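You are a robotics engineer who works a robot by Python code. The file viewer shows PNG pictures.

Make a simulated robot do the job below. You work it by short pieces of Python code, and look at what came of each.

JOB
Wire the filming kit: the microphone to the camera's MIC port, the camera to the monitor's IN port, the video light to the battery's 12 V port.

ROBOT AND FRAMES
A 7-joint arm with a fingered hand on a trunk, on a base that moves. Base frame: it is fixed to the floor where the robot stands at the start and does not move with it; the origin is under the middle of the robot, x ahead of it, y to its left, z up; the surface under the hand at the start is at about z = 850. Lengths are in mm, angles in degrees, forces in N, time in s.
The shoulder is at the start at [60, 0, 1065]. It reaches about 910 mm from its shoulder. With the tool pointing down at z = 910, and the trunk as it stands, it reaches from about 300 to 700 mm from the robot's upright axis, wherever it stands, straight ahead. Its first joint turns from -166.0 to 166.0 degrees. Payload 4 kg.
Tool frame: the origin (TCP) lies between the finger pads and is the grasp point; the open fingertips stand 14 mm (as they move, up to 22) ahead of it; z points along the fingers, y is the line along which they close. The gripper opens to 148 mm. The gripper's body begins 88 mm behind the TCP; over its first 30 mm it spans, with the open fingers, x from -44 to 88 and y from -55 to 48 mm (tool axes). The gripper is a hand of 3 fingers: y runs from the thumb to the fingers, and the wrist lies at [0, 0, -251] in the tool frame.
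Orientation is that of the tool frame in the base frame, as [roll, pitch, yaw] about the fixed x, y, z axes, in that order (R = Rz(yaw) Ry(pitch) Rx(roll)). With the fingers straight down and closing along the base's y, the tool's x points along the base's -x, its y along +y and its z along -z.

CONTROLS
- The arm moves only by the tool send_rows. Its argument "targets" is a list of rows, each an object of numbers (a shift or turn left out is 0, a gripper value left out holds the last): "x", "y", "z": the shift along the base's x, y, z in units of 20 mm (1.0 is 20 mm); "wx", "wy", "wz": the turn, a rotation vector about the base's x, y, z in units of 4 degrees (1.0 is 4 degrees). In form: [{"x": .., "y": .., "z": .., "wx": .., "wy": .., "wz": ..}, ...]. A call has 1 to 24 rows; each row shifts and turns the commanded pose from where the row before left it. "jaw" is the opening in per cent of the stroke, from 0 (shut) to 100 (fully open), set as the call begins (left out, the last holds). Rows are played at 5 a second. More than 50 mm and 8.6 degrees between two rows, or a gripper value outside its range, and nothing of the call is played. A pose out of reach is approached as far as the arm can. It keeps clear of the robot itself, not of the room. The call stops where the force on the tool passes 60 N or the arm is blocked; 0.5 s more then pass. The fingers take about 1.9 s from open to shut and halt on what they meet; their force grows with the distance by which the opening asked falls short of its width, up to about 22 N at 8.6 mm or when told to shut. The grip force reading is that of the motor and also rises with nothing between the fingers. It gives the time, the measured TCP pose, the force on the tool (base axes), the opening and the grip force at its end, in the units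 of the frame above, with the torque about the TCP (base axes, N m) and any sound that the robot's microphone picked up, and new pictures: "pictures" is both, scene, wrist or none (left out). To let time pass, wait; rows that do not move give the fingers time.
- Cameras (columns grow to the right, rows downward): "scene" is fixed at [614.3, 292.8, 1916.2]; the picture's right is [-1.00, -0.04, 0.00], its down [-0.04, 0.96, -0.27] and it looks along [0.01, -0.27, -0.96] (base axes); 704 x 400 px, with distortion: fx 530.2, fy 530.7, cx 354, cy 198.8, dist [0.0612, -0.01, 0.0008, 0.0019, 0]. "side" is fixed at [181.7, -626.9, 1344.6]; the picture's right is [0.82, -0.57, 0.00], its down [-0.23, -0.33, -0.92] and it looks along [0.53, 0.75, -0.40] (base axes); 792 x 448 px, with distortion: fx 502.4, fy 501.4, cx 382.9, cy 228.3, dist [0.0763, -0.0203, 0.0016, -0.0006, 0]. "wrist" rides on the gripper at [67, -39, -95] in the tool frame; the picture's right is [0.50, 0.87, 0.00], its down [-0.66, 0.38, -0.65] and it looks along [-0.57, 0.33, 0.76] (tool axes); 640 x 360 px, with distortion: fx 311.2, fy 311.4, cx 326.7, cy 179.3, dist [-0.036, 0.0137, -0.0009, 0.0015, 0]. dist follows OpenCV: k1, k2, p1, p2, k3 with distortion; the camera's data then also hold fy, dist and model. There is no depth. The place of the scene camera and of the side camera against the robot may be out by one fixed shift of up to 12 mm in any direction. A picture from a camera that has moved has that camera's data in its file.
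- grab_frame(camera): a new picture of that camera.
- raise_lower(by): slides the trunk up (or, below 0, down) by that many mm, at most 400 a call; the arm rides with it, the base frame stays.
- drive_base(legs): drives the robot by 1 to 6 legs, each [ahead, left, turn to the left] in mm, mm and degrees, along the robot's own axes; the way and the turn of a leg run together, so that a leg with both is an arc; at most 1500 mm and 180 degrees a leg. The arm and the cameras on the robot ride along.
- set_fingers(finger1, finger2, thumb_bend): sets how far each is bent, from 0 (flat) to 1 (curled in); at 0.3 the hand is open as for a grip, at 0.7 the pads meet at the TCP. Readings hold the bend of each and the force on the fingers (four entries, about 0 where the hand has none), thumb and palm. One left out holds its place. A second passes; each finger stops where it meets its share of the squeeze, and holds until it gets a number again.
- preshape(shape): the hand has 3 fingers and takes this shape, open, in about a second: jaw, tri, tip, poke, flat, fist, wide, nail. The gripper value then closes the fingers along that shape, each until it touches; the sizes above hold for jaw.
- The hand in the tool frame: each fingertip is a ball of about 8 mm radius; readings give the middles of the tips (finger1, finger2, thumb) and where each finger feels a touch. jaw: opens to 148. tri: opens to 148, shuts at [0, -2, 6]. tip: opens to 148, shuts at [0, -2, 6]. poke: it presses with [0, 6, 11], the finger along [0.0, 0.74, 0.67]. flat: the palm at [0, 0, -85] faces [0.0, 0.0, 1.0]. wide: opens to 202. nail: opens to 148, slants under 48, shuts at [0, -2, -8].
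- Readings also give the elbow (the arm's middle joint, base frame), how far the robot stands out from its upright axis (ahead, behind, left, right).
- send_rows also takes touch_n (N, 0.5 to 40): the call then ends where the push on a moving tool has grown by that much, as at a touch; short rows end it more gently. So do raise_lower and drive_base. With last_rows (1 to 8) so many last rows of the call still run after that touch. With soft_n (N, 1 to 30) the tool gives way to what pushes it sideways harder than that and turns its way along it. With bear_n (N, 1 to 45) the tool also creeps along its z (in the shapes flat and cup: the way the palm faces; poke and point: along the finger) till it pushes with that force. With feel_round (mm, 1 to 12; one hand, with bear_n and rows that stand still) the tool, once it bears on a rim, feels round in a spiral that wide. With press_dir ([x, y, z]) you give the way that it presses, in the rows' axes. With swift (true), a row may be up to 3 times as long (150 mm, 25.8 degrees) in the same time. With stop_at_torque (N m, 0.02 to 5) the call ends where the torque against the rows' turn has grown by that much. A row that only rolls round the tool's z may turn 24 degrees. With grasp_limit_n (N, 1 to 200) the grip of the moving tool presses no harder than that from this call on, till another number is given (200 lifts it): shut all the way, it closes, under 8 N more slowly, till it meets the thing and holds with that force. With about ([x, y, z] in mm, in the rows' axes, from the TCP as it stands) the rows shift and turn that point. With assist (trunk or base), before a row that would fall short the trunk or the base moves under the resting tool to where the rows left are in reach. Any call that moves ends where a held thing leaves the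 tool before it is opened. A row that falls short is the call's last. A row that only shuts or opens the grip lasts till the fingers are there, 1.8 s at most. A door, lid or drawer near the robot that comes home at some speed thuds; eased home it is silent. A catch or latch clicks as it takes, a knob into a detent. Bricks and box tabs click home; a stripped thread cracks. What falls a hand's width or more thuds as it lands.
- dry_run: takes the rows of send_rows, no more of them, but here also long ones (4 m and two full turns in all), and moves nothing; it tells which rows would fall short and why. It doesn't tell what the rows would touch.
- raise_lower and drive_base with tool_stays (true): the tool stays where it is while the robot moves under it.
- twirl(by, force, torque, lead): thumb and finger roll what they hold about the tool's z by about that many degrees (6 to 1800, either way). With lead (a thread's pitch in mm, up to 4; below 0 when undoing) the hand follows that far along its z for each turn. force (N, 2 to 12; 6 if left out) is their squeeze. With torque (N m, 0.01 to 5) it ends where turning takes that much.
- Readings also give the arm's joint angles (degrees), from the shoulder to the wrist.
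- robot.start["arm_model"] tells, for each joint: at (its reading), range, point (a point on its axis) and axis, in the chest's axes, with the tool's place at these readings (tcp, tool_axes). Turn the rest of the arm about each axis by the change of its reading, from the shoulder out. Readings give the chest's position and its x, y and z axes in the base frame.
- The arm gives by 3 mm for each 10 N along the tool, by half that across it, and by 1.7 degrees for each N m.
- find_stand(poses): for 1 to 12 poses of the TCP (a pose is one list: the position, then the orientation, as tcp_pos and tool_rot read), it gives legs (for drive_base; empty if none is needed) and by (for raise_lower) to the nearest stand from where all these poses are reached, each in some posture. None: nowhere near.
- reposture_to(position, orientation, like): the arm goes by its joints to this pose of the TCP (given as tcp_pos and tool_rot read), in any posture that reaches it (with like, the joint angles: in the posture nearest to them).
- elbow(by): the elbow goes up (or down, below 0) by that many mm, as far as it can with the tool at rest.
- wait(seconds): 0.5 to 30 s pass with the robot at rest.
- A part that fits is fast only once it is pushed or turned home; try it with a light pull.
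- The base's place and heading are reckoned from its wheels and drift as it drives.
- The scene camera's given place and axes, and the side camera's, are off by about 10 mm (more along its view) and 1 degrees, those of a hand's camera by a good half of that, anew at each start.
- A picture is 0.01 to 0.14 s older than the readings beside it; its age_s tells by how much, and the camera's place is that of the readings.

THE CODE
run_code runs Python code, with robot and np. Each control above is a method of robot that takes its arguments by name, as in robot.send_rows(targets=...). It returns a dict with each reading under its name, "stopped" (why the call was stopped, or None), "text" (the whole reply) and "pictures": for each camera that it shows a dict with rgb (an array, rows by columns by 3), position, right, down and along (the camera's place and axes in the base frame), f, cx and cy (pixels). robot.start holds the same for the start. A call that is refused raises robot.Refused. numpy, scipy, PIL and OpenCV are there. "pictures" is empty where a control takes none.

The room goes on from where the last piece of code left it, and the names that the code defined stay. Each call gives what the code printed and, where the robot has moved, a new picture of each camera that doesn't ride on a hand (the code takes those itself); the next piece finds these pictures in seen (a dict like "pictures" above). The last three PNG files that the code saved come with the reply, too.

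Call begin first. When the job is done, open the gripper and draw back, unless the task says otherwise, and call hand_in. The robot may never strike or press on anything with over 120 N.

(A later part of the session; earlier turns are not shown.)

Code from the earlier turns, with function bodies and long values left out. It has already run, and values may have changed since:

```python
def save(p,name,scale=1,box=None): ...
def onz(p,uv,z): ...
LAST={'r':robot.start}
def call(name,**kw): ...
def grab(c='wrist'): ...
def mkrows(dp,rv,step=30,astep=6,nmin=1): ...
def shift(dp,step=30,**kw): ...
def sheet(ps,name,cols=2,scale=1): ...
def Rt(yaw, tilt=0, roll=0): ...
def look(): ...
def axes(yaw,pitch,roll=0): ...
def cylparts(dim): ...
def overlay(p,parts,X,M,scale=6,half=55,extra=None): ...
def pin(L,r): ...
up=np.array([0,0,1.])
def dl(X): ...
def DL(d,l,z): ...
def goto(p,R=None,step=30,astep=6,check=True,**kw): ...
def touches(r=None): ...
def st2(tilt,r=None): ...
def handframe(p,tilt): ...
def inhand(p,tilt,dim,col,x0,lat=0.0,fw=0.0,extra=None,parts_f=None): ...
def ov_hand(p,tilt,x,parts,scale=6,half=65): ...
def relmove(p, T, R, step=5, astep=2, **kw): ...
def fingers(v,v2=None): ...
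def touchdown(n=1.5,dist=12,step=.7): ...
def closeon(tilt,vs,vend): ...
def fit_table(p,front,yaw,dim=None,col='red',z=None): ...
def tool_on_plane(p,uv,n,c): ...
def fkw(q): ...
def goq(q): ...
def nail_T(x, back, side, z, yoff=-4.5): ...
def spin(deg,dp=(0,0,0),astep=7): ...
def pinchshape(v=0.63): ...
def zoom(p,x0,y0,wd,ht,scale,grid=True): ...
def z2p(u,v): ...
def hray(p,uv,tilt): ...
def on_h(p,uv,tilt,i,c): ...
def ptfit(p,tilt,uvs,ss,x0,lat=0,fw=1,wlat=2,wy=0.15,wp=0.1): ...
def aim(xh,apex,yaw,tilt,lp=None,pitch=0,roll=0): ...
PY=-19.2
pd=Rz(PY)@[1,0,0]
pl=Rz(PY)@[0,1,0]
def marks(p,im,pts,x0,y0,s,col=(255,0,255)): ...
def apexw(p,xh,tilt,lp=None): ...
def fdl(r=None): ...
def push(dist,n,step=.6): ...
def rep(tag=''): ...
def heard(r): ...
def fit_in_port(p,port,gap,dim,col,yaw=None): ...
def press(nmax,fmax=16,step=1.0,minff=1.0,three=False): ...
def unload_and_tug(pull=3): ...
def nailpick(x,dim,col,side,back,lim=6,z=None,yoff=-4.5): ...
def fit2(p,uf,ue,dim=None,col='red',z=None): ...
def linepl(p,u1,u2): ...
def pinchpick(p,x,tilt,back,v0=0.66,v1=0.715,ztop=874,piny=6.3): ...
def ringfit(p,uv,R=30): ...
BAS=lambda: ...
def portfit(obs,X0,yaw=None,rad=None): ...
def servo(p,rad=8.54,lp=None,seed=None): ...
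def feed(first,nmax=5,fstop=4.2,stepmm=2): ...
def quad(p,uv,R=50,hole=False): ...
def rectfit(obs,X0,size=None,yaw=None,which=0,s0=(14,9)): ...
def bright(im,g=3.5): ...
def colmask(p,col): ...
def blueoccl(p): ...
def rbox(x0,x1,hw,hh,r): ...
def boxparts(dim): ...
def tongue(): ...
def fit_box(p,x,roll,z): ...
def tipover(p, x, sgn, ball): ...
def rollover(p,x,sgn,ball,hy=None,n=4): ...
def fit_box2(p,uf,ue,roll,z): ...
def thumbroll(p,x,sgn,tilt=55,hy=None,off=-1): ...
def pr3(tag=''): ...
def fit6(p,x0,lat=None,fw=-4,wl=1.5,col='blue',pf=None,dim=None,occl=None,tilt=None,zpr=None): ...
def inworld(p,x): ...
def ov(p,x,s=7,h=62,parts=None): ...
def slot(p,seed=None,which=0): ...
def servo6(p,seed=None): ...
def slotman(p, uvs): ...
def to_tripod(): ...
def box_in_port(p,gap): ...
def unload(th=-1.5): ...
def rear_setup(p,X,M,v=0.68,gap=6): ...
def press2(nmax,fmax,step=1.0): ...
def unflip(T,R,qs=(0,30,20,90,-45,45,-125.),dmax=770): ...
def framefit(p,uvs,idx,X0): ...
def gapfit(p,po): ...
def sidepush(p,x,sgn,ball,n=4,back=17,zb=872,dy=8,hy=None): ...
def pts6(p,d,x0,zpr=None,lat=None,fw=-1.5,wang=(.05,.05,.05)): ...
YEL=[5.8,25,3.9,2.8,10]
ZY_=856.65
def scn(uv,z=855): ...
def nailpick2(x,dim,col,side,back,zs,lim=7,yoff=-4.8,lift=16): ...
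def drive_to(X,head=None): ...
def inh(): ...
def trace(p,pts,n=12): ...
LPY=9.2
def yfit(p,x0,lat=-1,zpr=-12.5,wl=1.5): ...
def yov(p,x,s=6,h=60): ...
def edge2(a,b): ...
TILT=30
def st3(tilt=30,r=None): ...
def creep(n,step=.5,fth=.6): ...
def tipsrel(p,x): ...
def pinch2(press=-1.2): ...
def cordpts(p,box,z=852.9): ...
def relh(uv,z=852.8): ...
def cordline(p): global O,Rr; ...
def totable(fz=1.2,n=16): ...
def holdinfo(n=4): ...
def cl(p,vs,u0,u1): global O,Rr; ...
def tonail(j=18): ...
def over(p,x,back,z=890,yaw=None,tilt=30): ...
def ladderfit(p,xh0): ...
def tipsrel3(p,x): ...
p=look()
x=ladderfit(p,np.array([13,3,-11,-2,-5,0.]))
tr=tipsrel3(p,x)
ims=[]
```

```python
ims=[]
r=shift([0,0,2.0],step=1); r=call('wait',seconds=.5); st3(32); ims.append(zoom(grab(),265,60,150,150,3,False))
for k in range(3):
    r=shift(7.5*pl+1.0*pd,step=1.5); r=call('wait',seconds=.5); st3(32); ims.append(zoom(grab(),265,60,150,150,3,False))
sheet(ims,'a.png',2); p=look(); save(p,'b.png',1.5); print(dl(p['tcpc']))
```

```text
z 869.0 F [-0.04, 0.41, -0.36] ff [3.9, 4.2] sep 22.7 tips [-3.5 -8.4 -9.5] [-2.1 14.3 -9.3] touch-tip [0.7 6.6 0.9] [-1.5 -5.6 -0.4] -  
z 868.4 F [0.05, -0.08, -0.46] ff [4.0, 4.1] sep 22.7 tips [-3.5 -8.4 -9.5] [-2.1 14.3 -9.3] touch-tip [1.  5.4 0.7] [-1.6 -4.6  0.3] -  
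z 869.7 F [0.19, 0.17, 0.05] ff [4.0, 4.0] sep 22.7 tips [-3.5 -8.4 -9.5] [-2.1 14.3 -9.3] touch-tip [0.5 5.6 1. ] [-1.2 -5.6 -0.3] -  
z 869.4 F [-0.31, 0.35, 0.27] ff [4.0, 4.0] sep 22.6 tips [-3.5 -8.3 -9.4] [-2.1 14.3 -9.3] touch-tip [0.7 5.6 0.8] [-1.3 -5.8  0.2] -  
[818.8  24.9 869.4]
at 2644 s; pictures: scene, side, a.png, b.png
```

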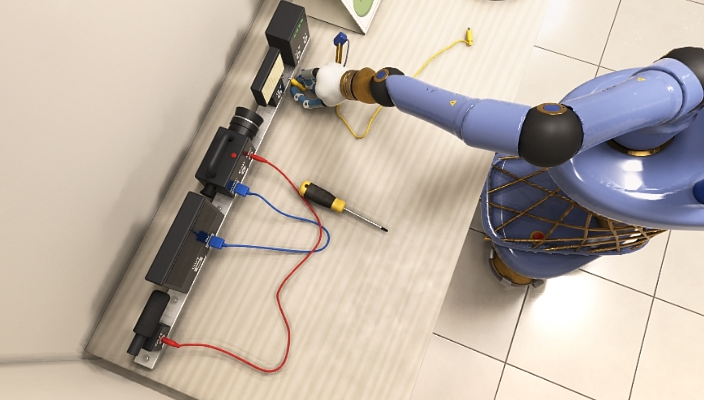

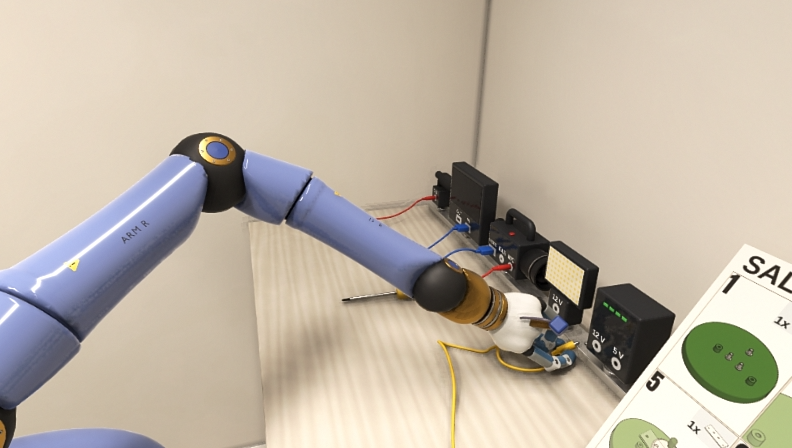

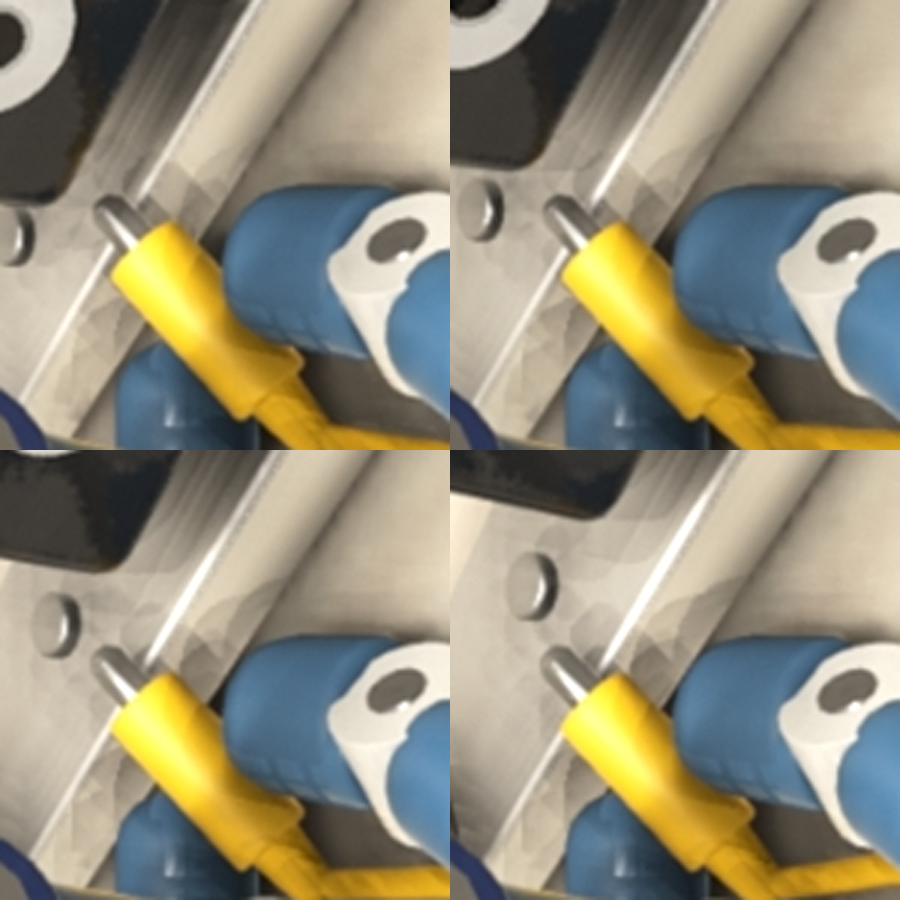

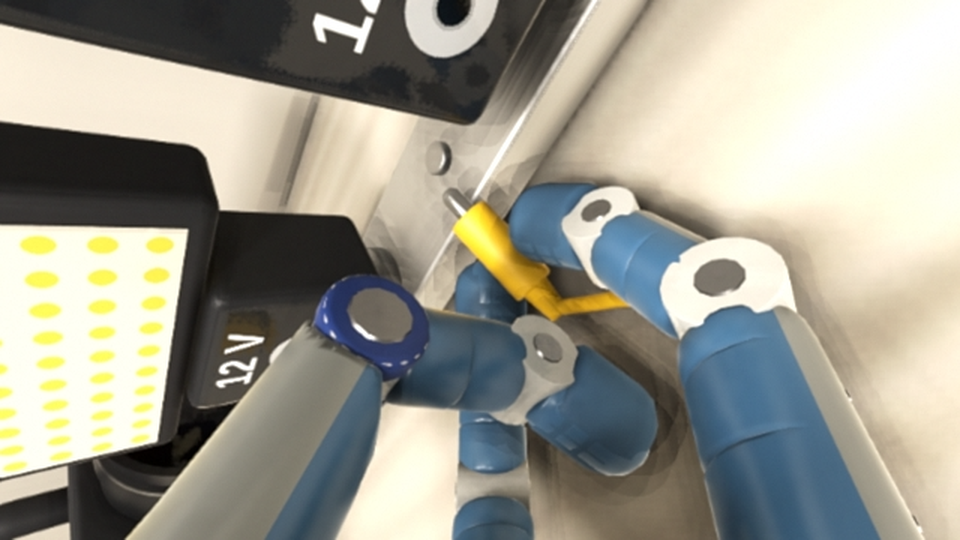

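```python
r=shift(-6*pl,step=1.5)
for i in range(6):
    r=call('send_rows',targets=mkrows([0,0,-.6],[0,0,0],.6)+[{}]*3)
    if r['mean force'][2]>.7: break
st3(57.5); r=fingers(0.662); r=shift([0,0,3]); r=fingers(0.645); r=call('wait',seconds=.5); st3(57.5)
p=look(); x=ladderfit(p,np.array([14,3,-9,-2,-5,0.])); print(x,dl(x[:3]),tipsrel3(p,x)); XL=x.copy(); TL=p['tcpc'].copy()
save(overlay(p,cylparts(YEL)+pin(LPY,2.75),x[:3],axes(*x[3:5]),4,110),'a.png')
```

```text
z 868.2 F [-0.74, -0.56, 2.08] ff [4.3, 4.1] sep 22.6 tips [ 0.9 -8.3 -9.9] [ 2.1 14.3 -9.3] touch-tip [-0.2  4.8 -0.3] [-1.2 -4.4 -0.6] -  
z 871.7 F [0.02, 0.68, 2.46] ff [0.6, 2.7] sep 29.8 tips [ -0.6 -19.3 -12.2] [ -3.8  10.3 -12.9] touch-tip [-0.  -3.2 -9.3] [ 0.7  3.  -8.5] -  
[ 782.5 -264.9  862.3  -26.8   15.6] [826.1  11.5 862.3] [[ -7.1 -13.3  -0.8]
 [-13.7  15.7   0.5]]
at 2651 s; pictures: scene, side, a.png
```

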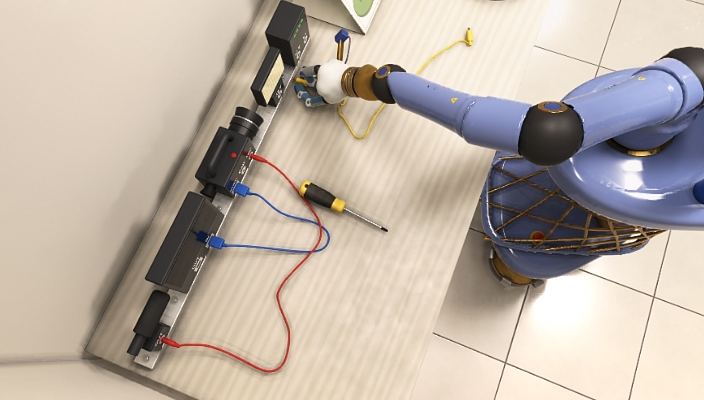

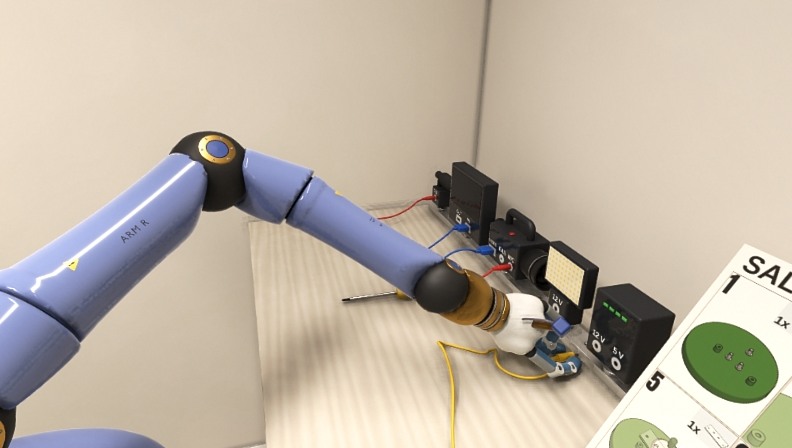

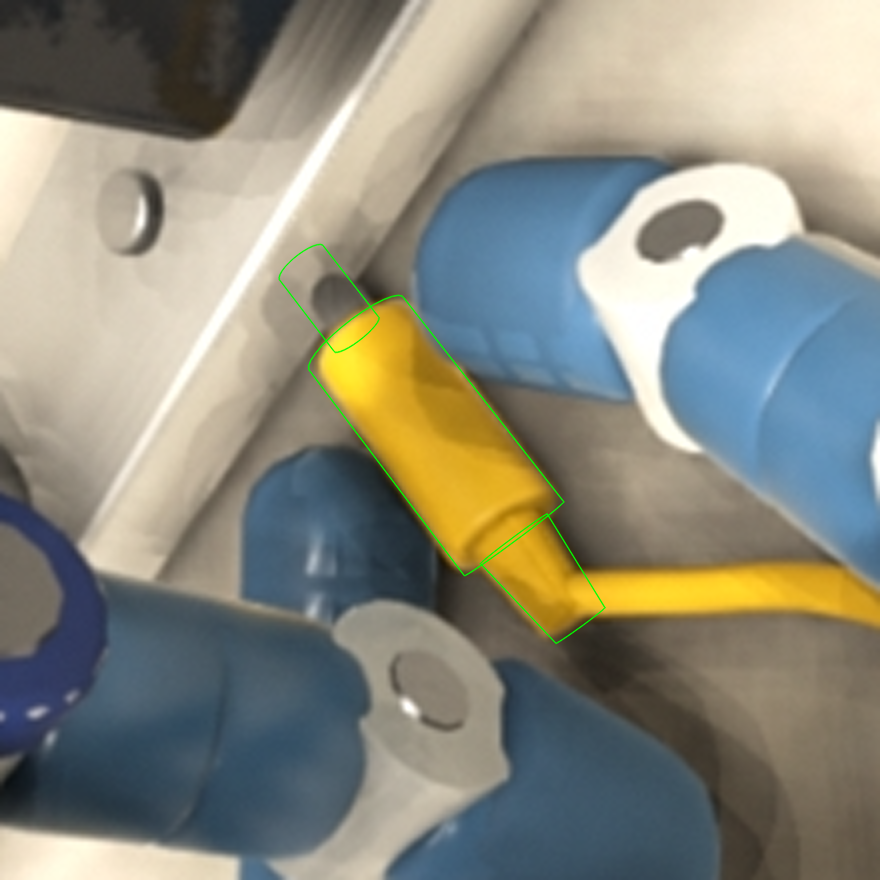

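```python
r=shift([0,0,2.0]); r=shift(-5*pd-2*pl,step=2); r=fingers(0.66); r=totable(.5,8); r=fingers(0.685); st3(57.5)
r=shift([0,0,1]); r=shift(-42*pd+8*pl,step=2); st3(57.5)
r=fingers(0.66); r=shift([0,0,6],step=2); r=fingers(0.63); r=shift([0,0,25],step=5); r=shift(-40*pd+25*up,step=10)
r=goto(DL(720,20,940),Rt(PY,35),step=10,astep=4)
r=fingers(0.55); r=call('set_fingers',thumb_bend=0.58); r=call('wait',seconds=2.5); r=fingers(0.63); print(r['fingertips'],r['bend'],r['shape'])
p=look(); save(p,'a.png',1.6)
```

```text
STOPPED stopped in row 1: the held thing left the tool; the commanded pose is now the measured one
z 868.1 F [0.17, 0.34, 1.33] ff [1.6, 0.2] sep 26.2 tips [ -4.  -14.2  -9.2] [-3.6 12.  -9. ] touch-tip [-2.8 -0.6 -5.9] - -  
z 868.5 F [0.07, -0.08, 0.64] ff [4.3, 5.6] sep 22.7 tips [  3.  -11.5  -8.5] [ 2.3 11.2 -9.8] touch-tip [-0.   5.9 -2.6] [-0.8 -4.5 -4.7] -  
z 869.6 F [0.0, 0.3, 1.7] ff [4.8, 5.3] sep 23.7 tips [  2.6 -13.3  -9.1] [  1.7  10.4 -10.1] touch-tip [-0.3  5.9 -2.4] [ 0.4 -4.4 -3.5] -  
[[19.0, 11.2, 5.5], [-18.9, 10.9, 5.9], [0.9, -31.6, 6.1]] [0.62, 0.62, 0.57] fingers
at 2684 s; pictures: scene, side, a.png
```

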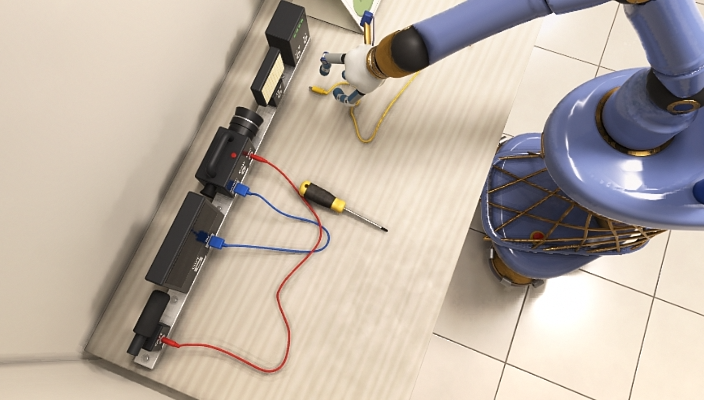

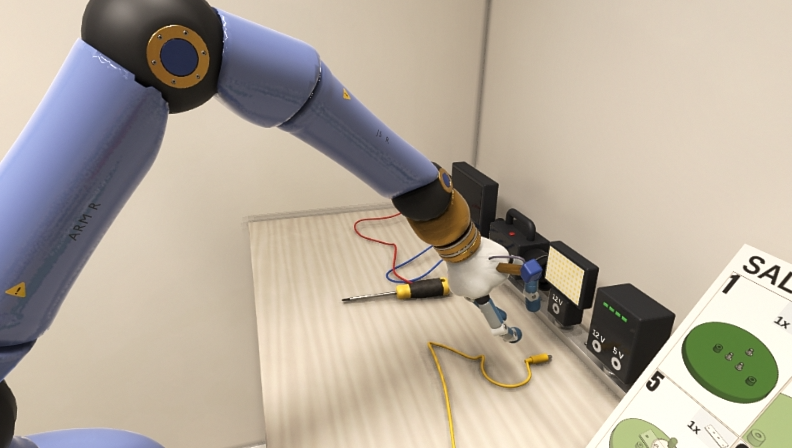

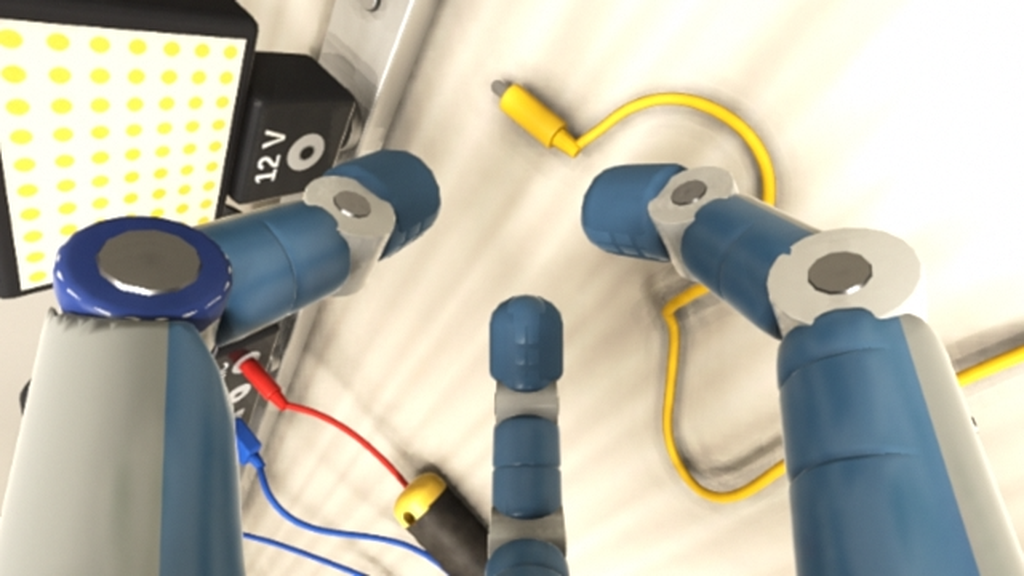

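```python
F_=onz(p,(511/1.6,97/1.6),ZY_); B_=onz(p,(575/1.6,150/1.6),ZY_); d_=F_-B_; yw=np.degrees(np.arctan2(d_[1],d_[0]))
x=fit_table(p,F_,yw,YEL,'yellow',ZY_); print(x,dl(x[:3]))
r=call('set_fingers',thumb_bend=0.6); r=call('wait',seconds=.5); print(r['fingertips'])
p=look(); p,x=over(p,x,19,895,tilt=35); p,x=over(p,x,19,879,tilt=35)
save(overlay(p,cylparts(YEL)+pin(LPY,2.75),x[:3],axes(*x[3:5]),3,150),'a.png')
```

```text
[ 748.6 -243.1  856.7  -15.7    0.1] [786.8  20.7 856.7]
[[18.2, 9.5, 6.8], [-18.2, 10.3, 5.9], [0.6, -26.5, 6.1]]
plug [ 746.7 -243.8  856.7  -15.5   -0.6] [785.2  19.5 856.7] tips [[-21.0, -17.9, 28.4], [-21.7, 18.5, 28.8]]
plug [ 748.1 -243.4  856.7  -15.    -0.9] [786.5  20.3 856.7] tips [[-19.6, -17.2, 10.8], [-20.7, 19.2, 10.9]]
at 2690 s; pictures: scene, side, a.png
```

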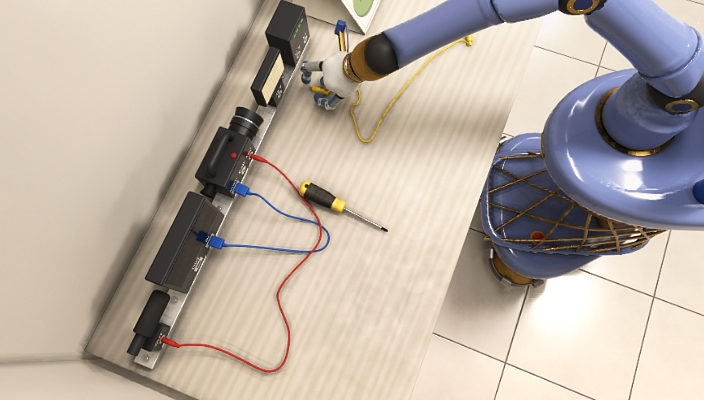

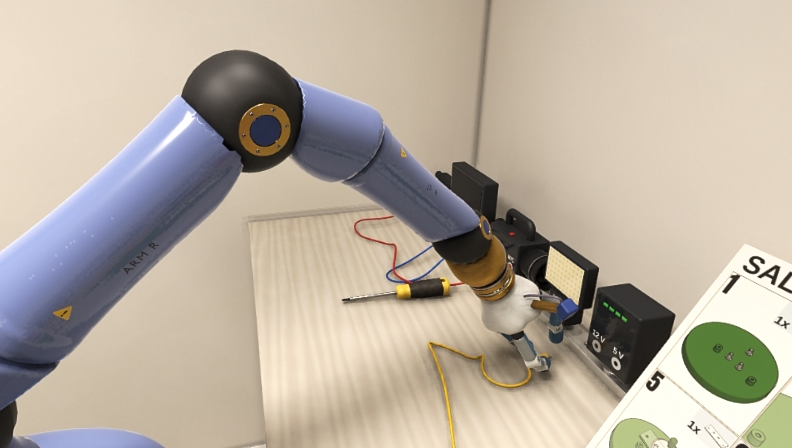

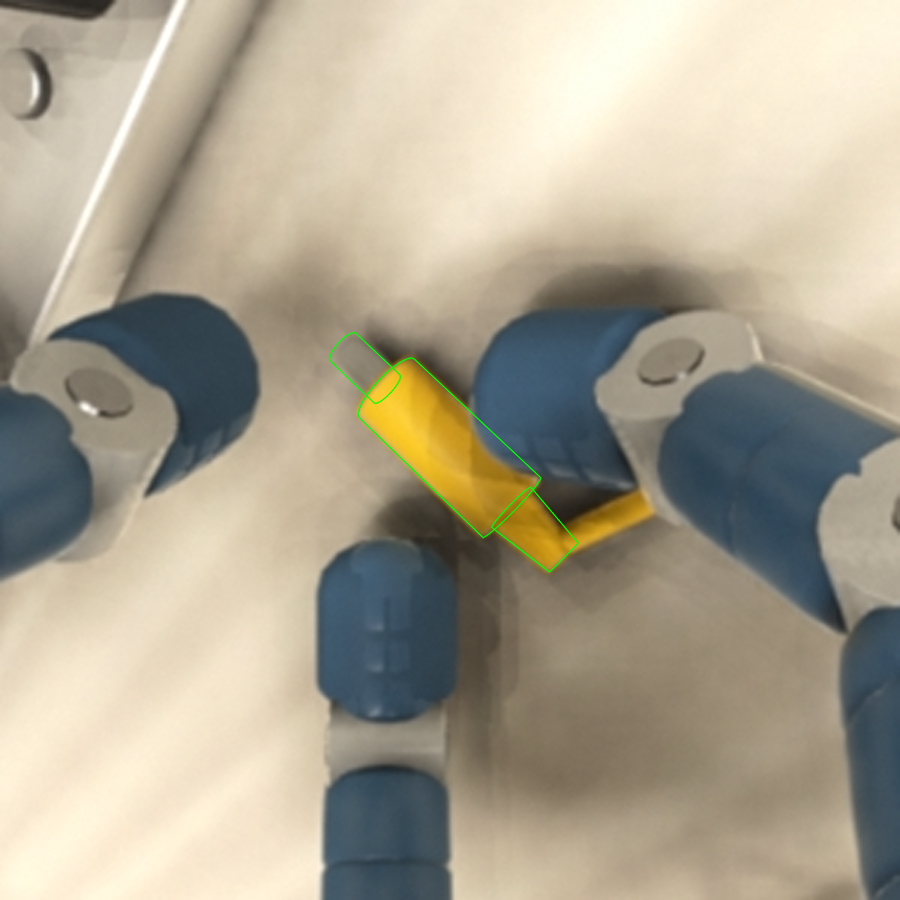

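```python
r=shift([0,0,-5]-0.8*pl-0.8*pd,step=2); r=fingers(0.664); r=totable(.8)
r=fingers(0.688); st3(35)
for dz in (1,1,2,3): r=shift([0,0,dz],step=1.5)
tp,tt=holdinfo(2)
p=look(); lat=tp[:,1].mean()
xh=yfit(p,np.array([17,lat,-14,0,-5,0.]),lat=lat,zpr=-12.5); print(xh, dl(apexw(p,xh,TILT,LPY)))
ims=[yov(p,xh,3,110)]
A=apexw(p,xh,TILT,LPY); Rg=Rt(PY,57); Hd=Rg@Rt(0,30).T; T=DL(815,19,876)-Hd@(xh[:3]+LPY*axes(xh[3],xh[4])[:,0]); print(dl(T))
r=relmove(p,T,Rg,step=2,astep=1.5); r=call('wait',seconds=.5); st3(57); p=look()
xh=yfit(p,xh,lat=lat,zpr=-12.5); print(xh, dl(apexw(p,xh,TILT,LPY)),inworld(p,xh)[2])
ims.append(yov(p,xh,3,110)); sheet(ims,'a.png')
```

```text
z 868.9 F [0.0, 0.11, 2.12] ff [1.2, 2.3] sep 26.3 tips [ -4.6 -13.   -7.8] [-3.4 13.2 -9.1] touch-tip [ 1.3  4.2 -8.7] [ 1.4 -3.4 -7.6] -  
z 868.6 F [0.03, 0.1, 2.26] ff [3.7, 1.8] sep 24.1 tips [ -0.7 -11.8  -9.1] [-2.1 12.2 -8. ] touch-tip [ 0.9  5.3 -6.1] [ 1.2 -6.5 -2.9] -  
tips [[0.8, -12.0, -7.7], [-1.7, 10.1, -7.7]] touch [[0.1, -5.6, -9.0], [0.1, 4.9, -9.3]] diff [[-0.7, 6.4, -1.2], [1.8, -5.2, -1.6]] gap 10.5 ff [3.2, 3.3]
[ 20.3   0.3 -12.3   6.6  -0.2   0. ] [800.6  21.7 864.1]
[783.2  17.5 873.6]
z 874.7 F [-0.31, -0.14, -0.26] ff [3.2, 3.2] sep 22.2 tips [  4.2 -12.   -6.6] [ 2.  10.1 -7.6] touch-tip [ 0.5  6.2 -1.9] [ 2.8 -4.  -1.1] -  
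[ 19.9   0.5 -12.9   8.1  -2.6   0. ] [814.9  19.  876.7] [-10.4  24.4  -3.9]
at 2711 s; pictures: scene, side, a.png
```

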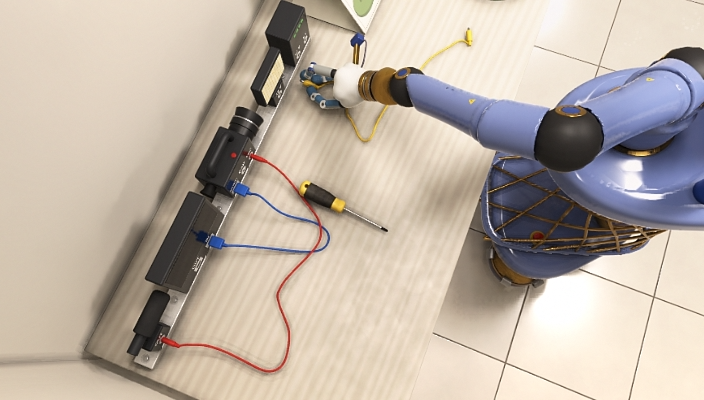

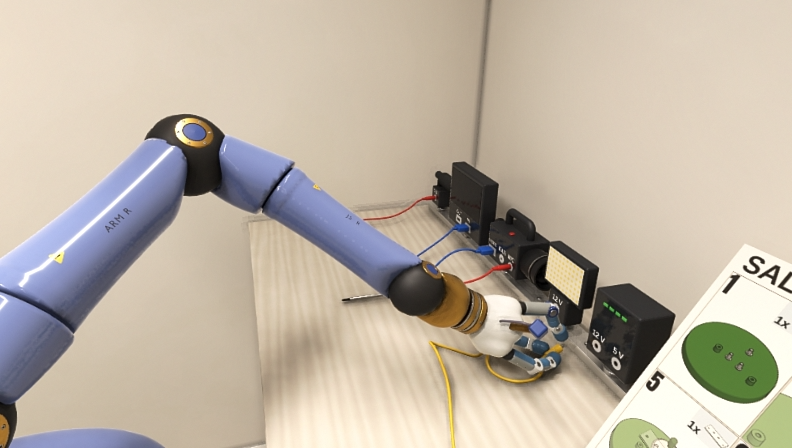

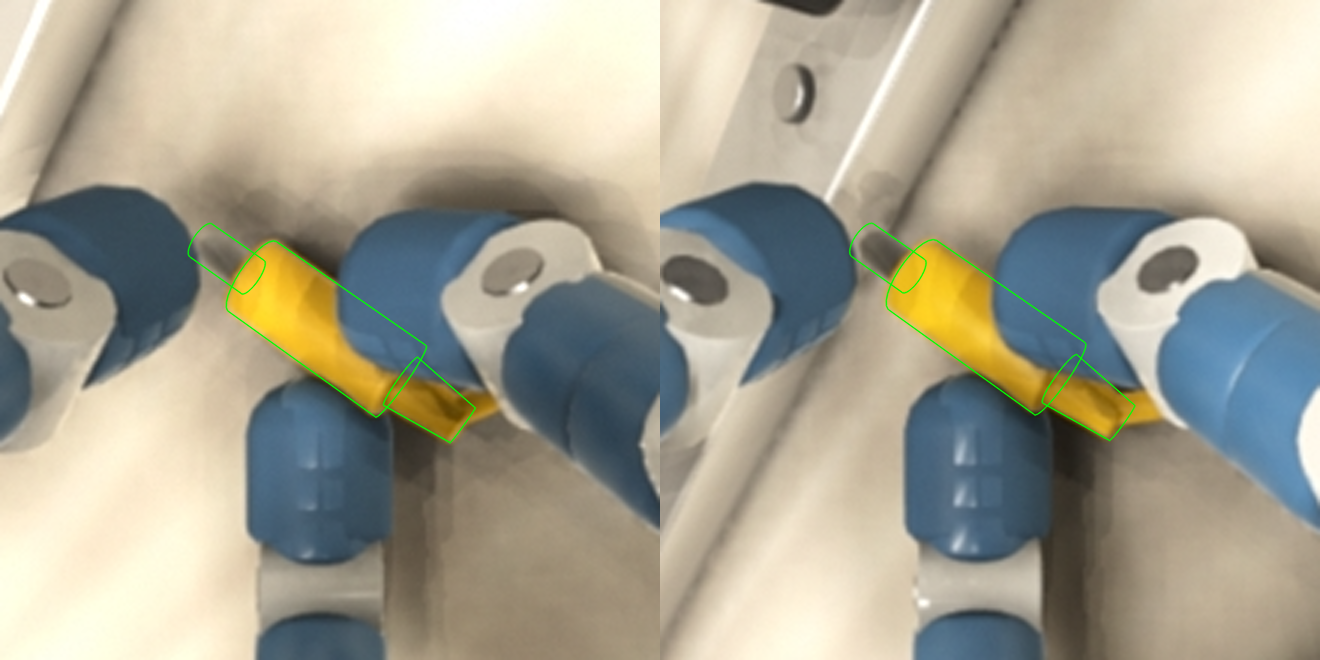

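```python
r=shift(25*pd-1.5*up,step=2,touch_n=2); r=call('wait',seconds=.5); st3(57)
ims=[zoom(grab(),265,60,150,150,3,False)]
for i in range(12):
    r=call('send_rows',targets=mkrows([0,0,-.7],[0,0,0],.8)+[{}]*3)
    if r['mean force'][2]>.9 or r['stopped']: break
st3(57); print(r['finger forces']); ims.append(zoom(grab(),265,60,150,150,3,False)); sheet(ims,'a.png',2)
p=look(); print(dl(p['tcpc']),dl(apexw(p,xh,TILT,LPY))); save(grab('side'),'c.png',8,box=(510,290,620,380))
```

```text
z 873.9 F [-0.47, 0.05, 0.87] ff [0.9, 1.0] sep 21.6 tips [  0.8 -11.8 -10.8] [ 1.7  9.7 -8.9] touch-tip [ 2.6  6.4 -2.9] [ 4.  -4.2 -3.3] -  
Traceback (most recent call last):
  File "code363", line 6, in <module>
    if r['mean force'][2]>.9 or r['stopped']: break
       ~^^^^^^^^^^^^^^
KeyError: 'mean force'
at 2715 s; pictures: scene, side
```

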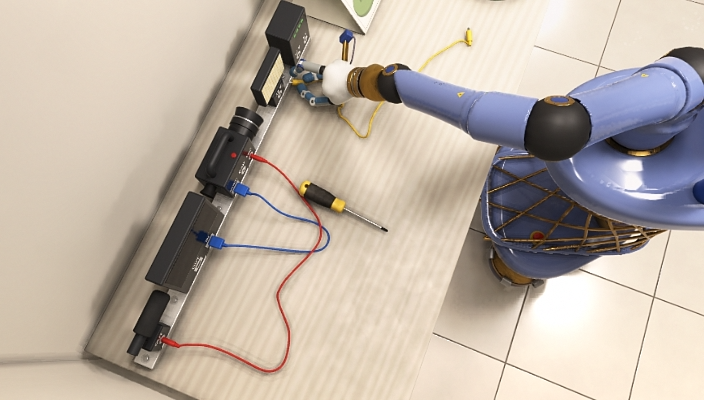

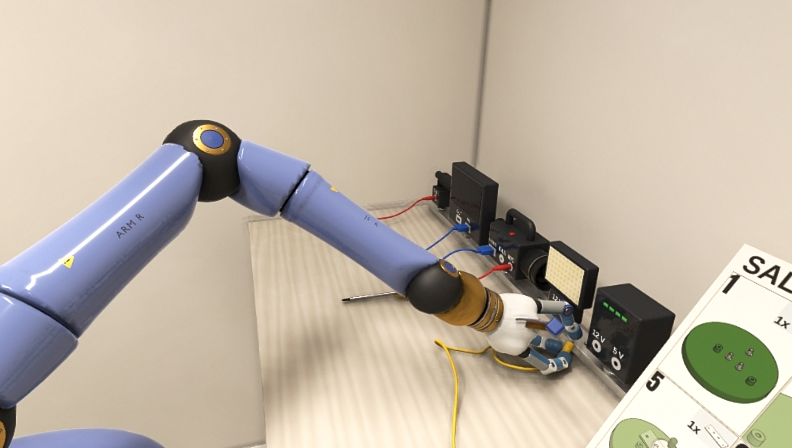

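```python
print(LAST['r']['stopped']); r=call('wait',seconds=.5); st3(57); p=look(); print(dl(p['tcpc']),r['finger forces'])
save(zoom(p,250,50,180,170,5),'a.png'); save(grab('side'),'c.png',8,box=(510,290,620,380))
```

```text
stopped in row 2: the held thing left the tool; the commanded pose is now the measured one
z 873.6 F [-0.18, -0.14, 0.94] ff [0.0, 0.1] sep 19.1 tips [  4.1 -10.   -5.4] [ 1.4  8.9 -6.6]  
[806.2  19.3 874.4] [0.0, 0.1, 0.1, 0.0, 0.0, 0.1]
at 2716 s; pictures: scene, side, a.png, c.png
```

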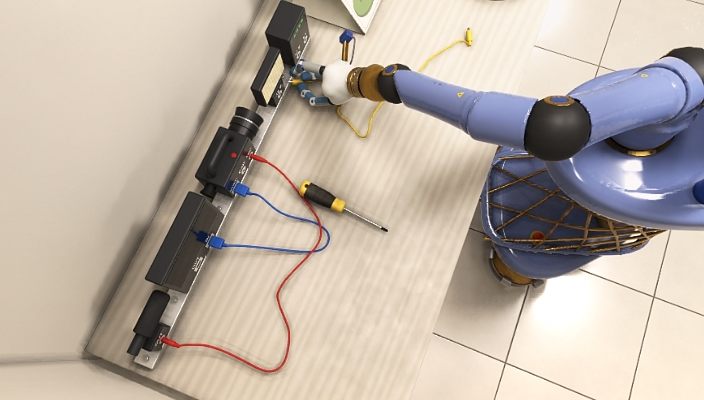

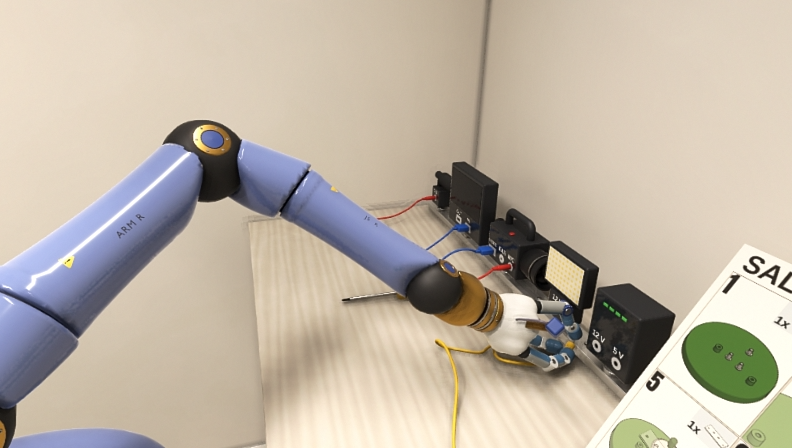

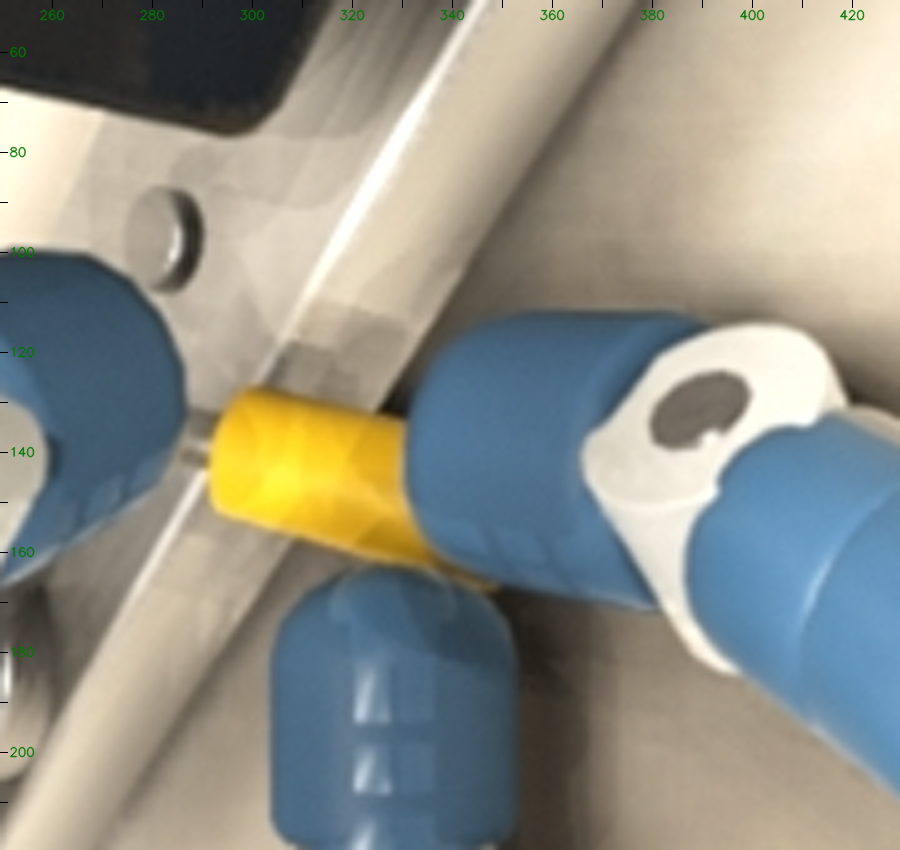

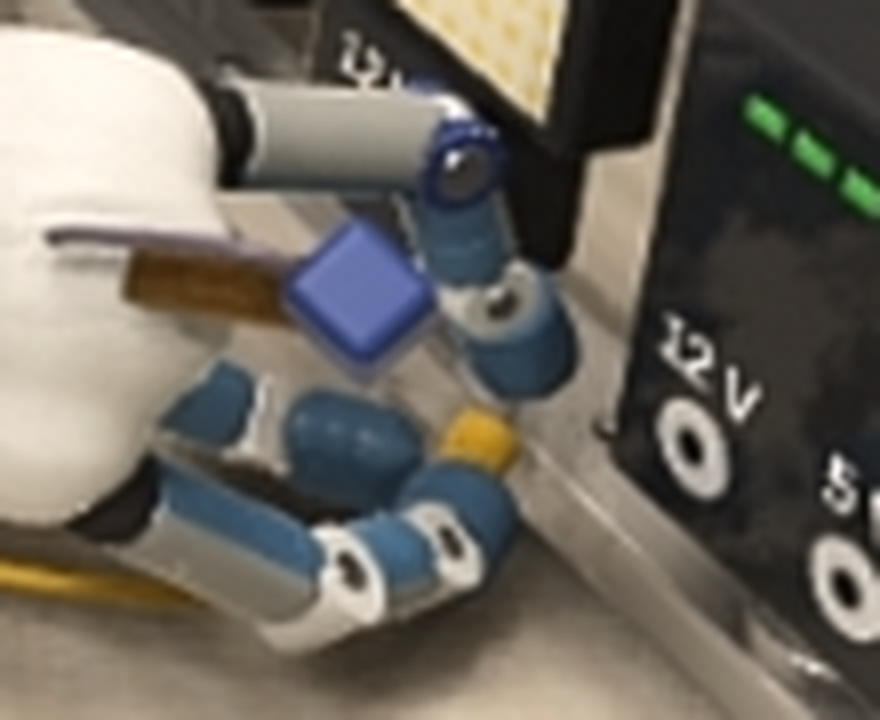

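```python
r=shift([0,0,4],step=2); r=fingers(0.625); r=call('wait',seconds=.5); st3(57); p=look()
x=ladderfit(p,np.array([19,5,-14,25,-5,0.])); print(x,dl(x[:3]),tipsrel3(p,x))
save(overlay(p,cylparts(YEL)+pin(LPY,2.75),x[:3],axes(*x[3:5]),4,110),'a.png')
```

```text
z 877.1 F [-0.4, -0.16, -0.13] ff [0.0, 0.0] sep 39.4 tips [ -0.3 -19.5 -11.7] [ -1.   19.9 -12.4]  
[ 789.8 -243.6  860.9   17.3   13.7] [825.8  34.  860.9] [[-33.6 -16.2  12.6]
 [-11.5  15.9   6.7]]
at 2719 s; pictures: scene, side, a.png
```

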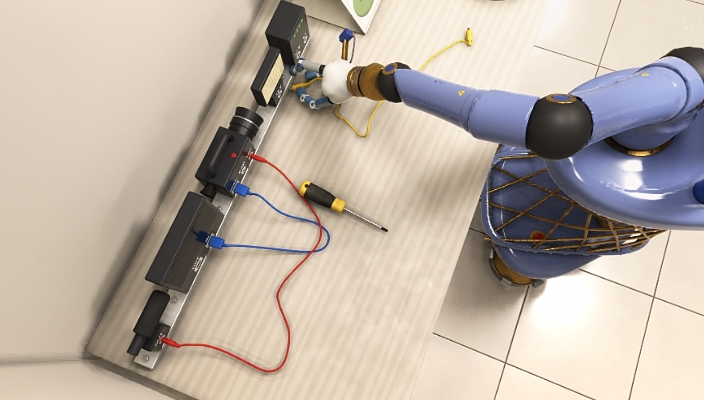

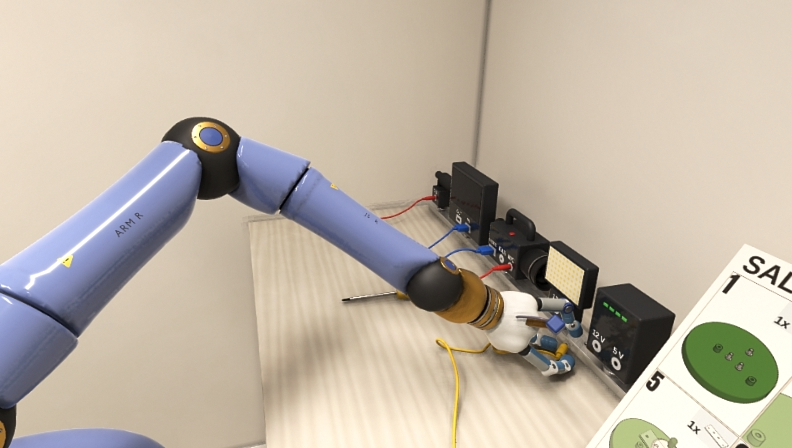

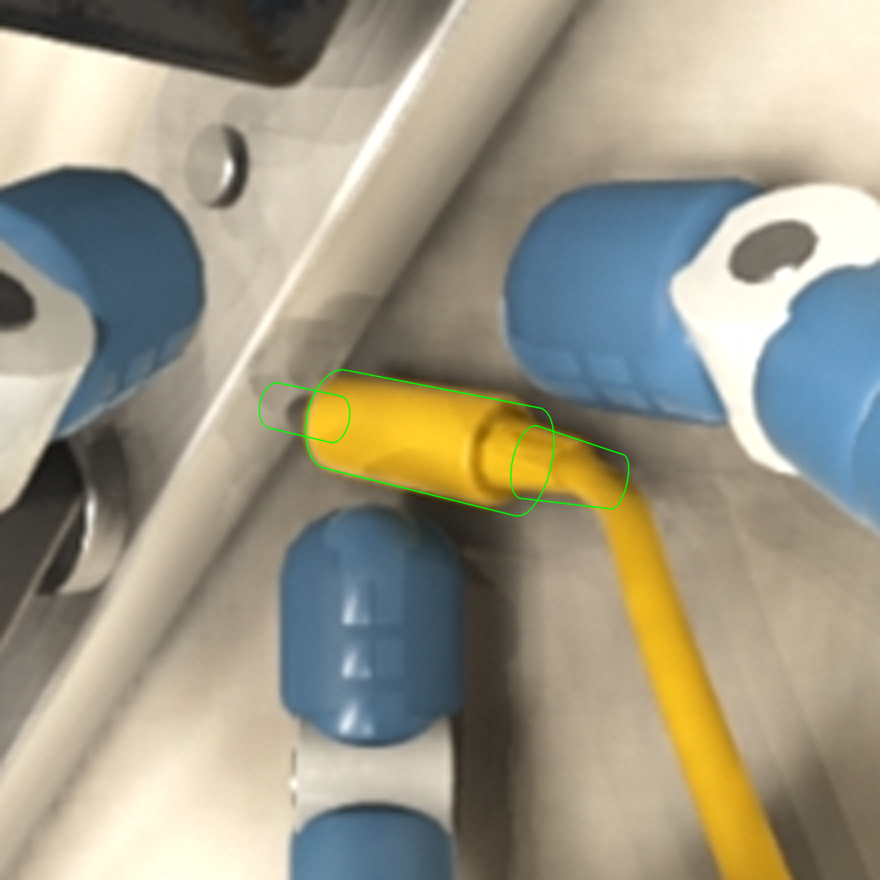

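```python
r=shift([0,0,12],step=3); r=shift(-70*pd+20*up,step=10); r=goto(DL(620,-120,1000),Rt(PY,30),step=20,astep=5); r=call('wait',seconds=.5)
s=grab('scene'); save(s,'b.png',3.2,box=(250,10,530,190)); p=look(); save(p,'a.png',1.5)
```

```text
at 2725 s; pictures: scene, side, b.png, a.png
```

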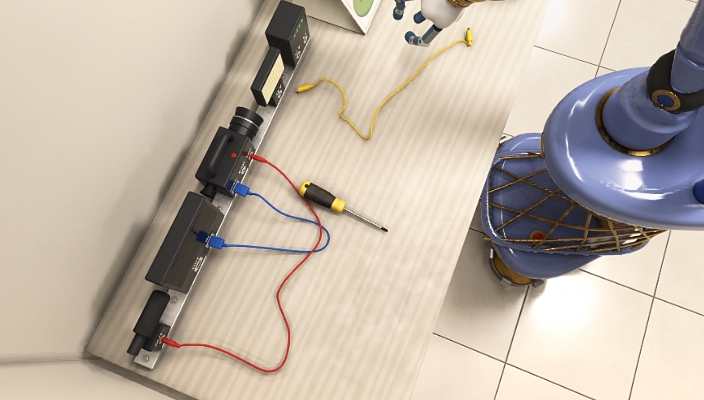

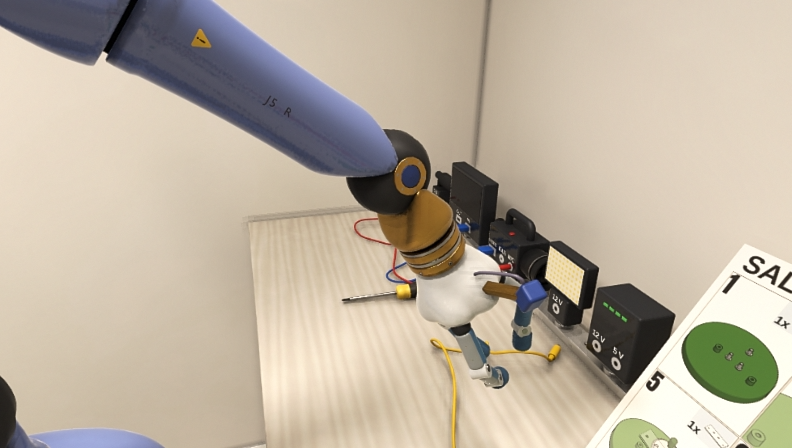

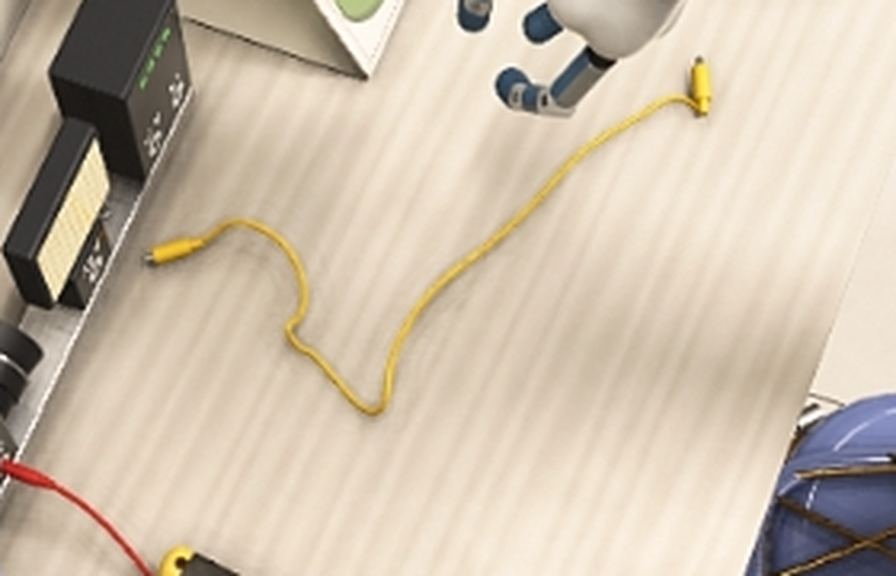

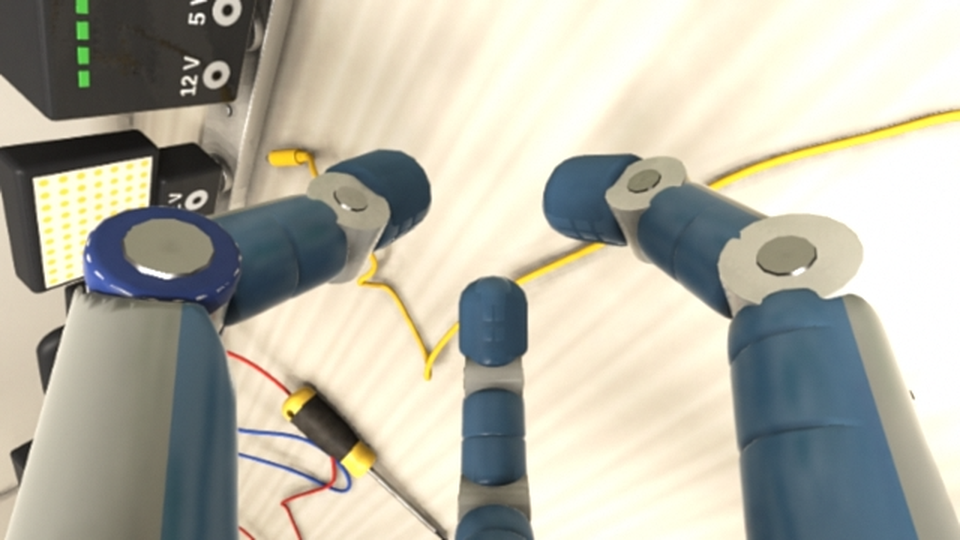

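```python
print(scn((469,37)))
r=goto(DL(520,-200,980),Rt(-110,0),step=20,astep=6); r=goto(DL(480,-225,950),Rt(-178,0),step=20,astep=6); print(r['joint angles'])
tonail(15); p=look(); save(p,'a.png',1.6)
```

```text
[ 490.8 -238.2]
[34.1, 8.5, 2.5, 120.9, -0.3, 50.3, -33.0]
[[16.2, 8.7, -7.2], [-15.3, 9.2, -8.0], [0.5, -19.2, -8.1]] 22.1
at 2739 s; pictures: scene, side, a.png
```

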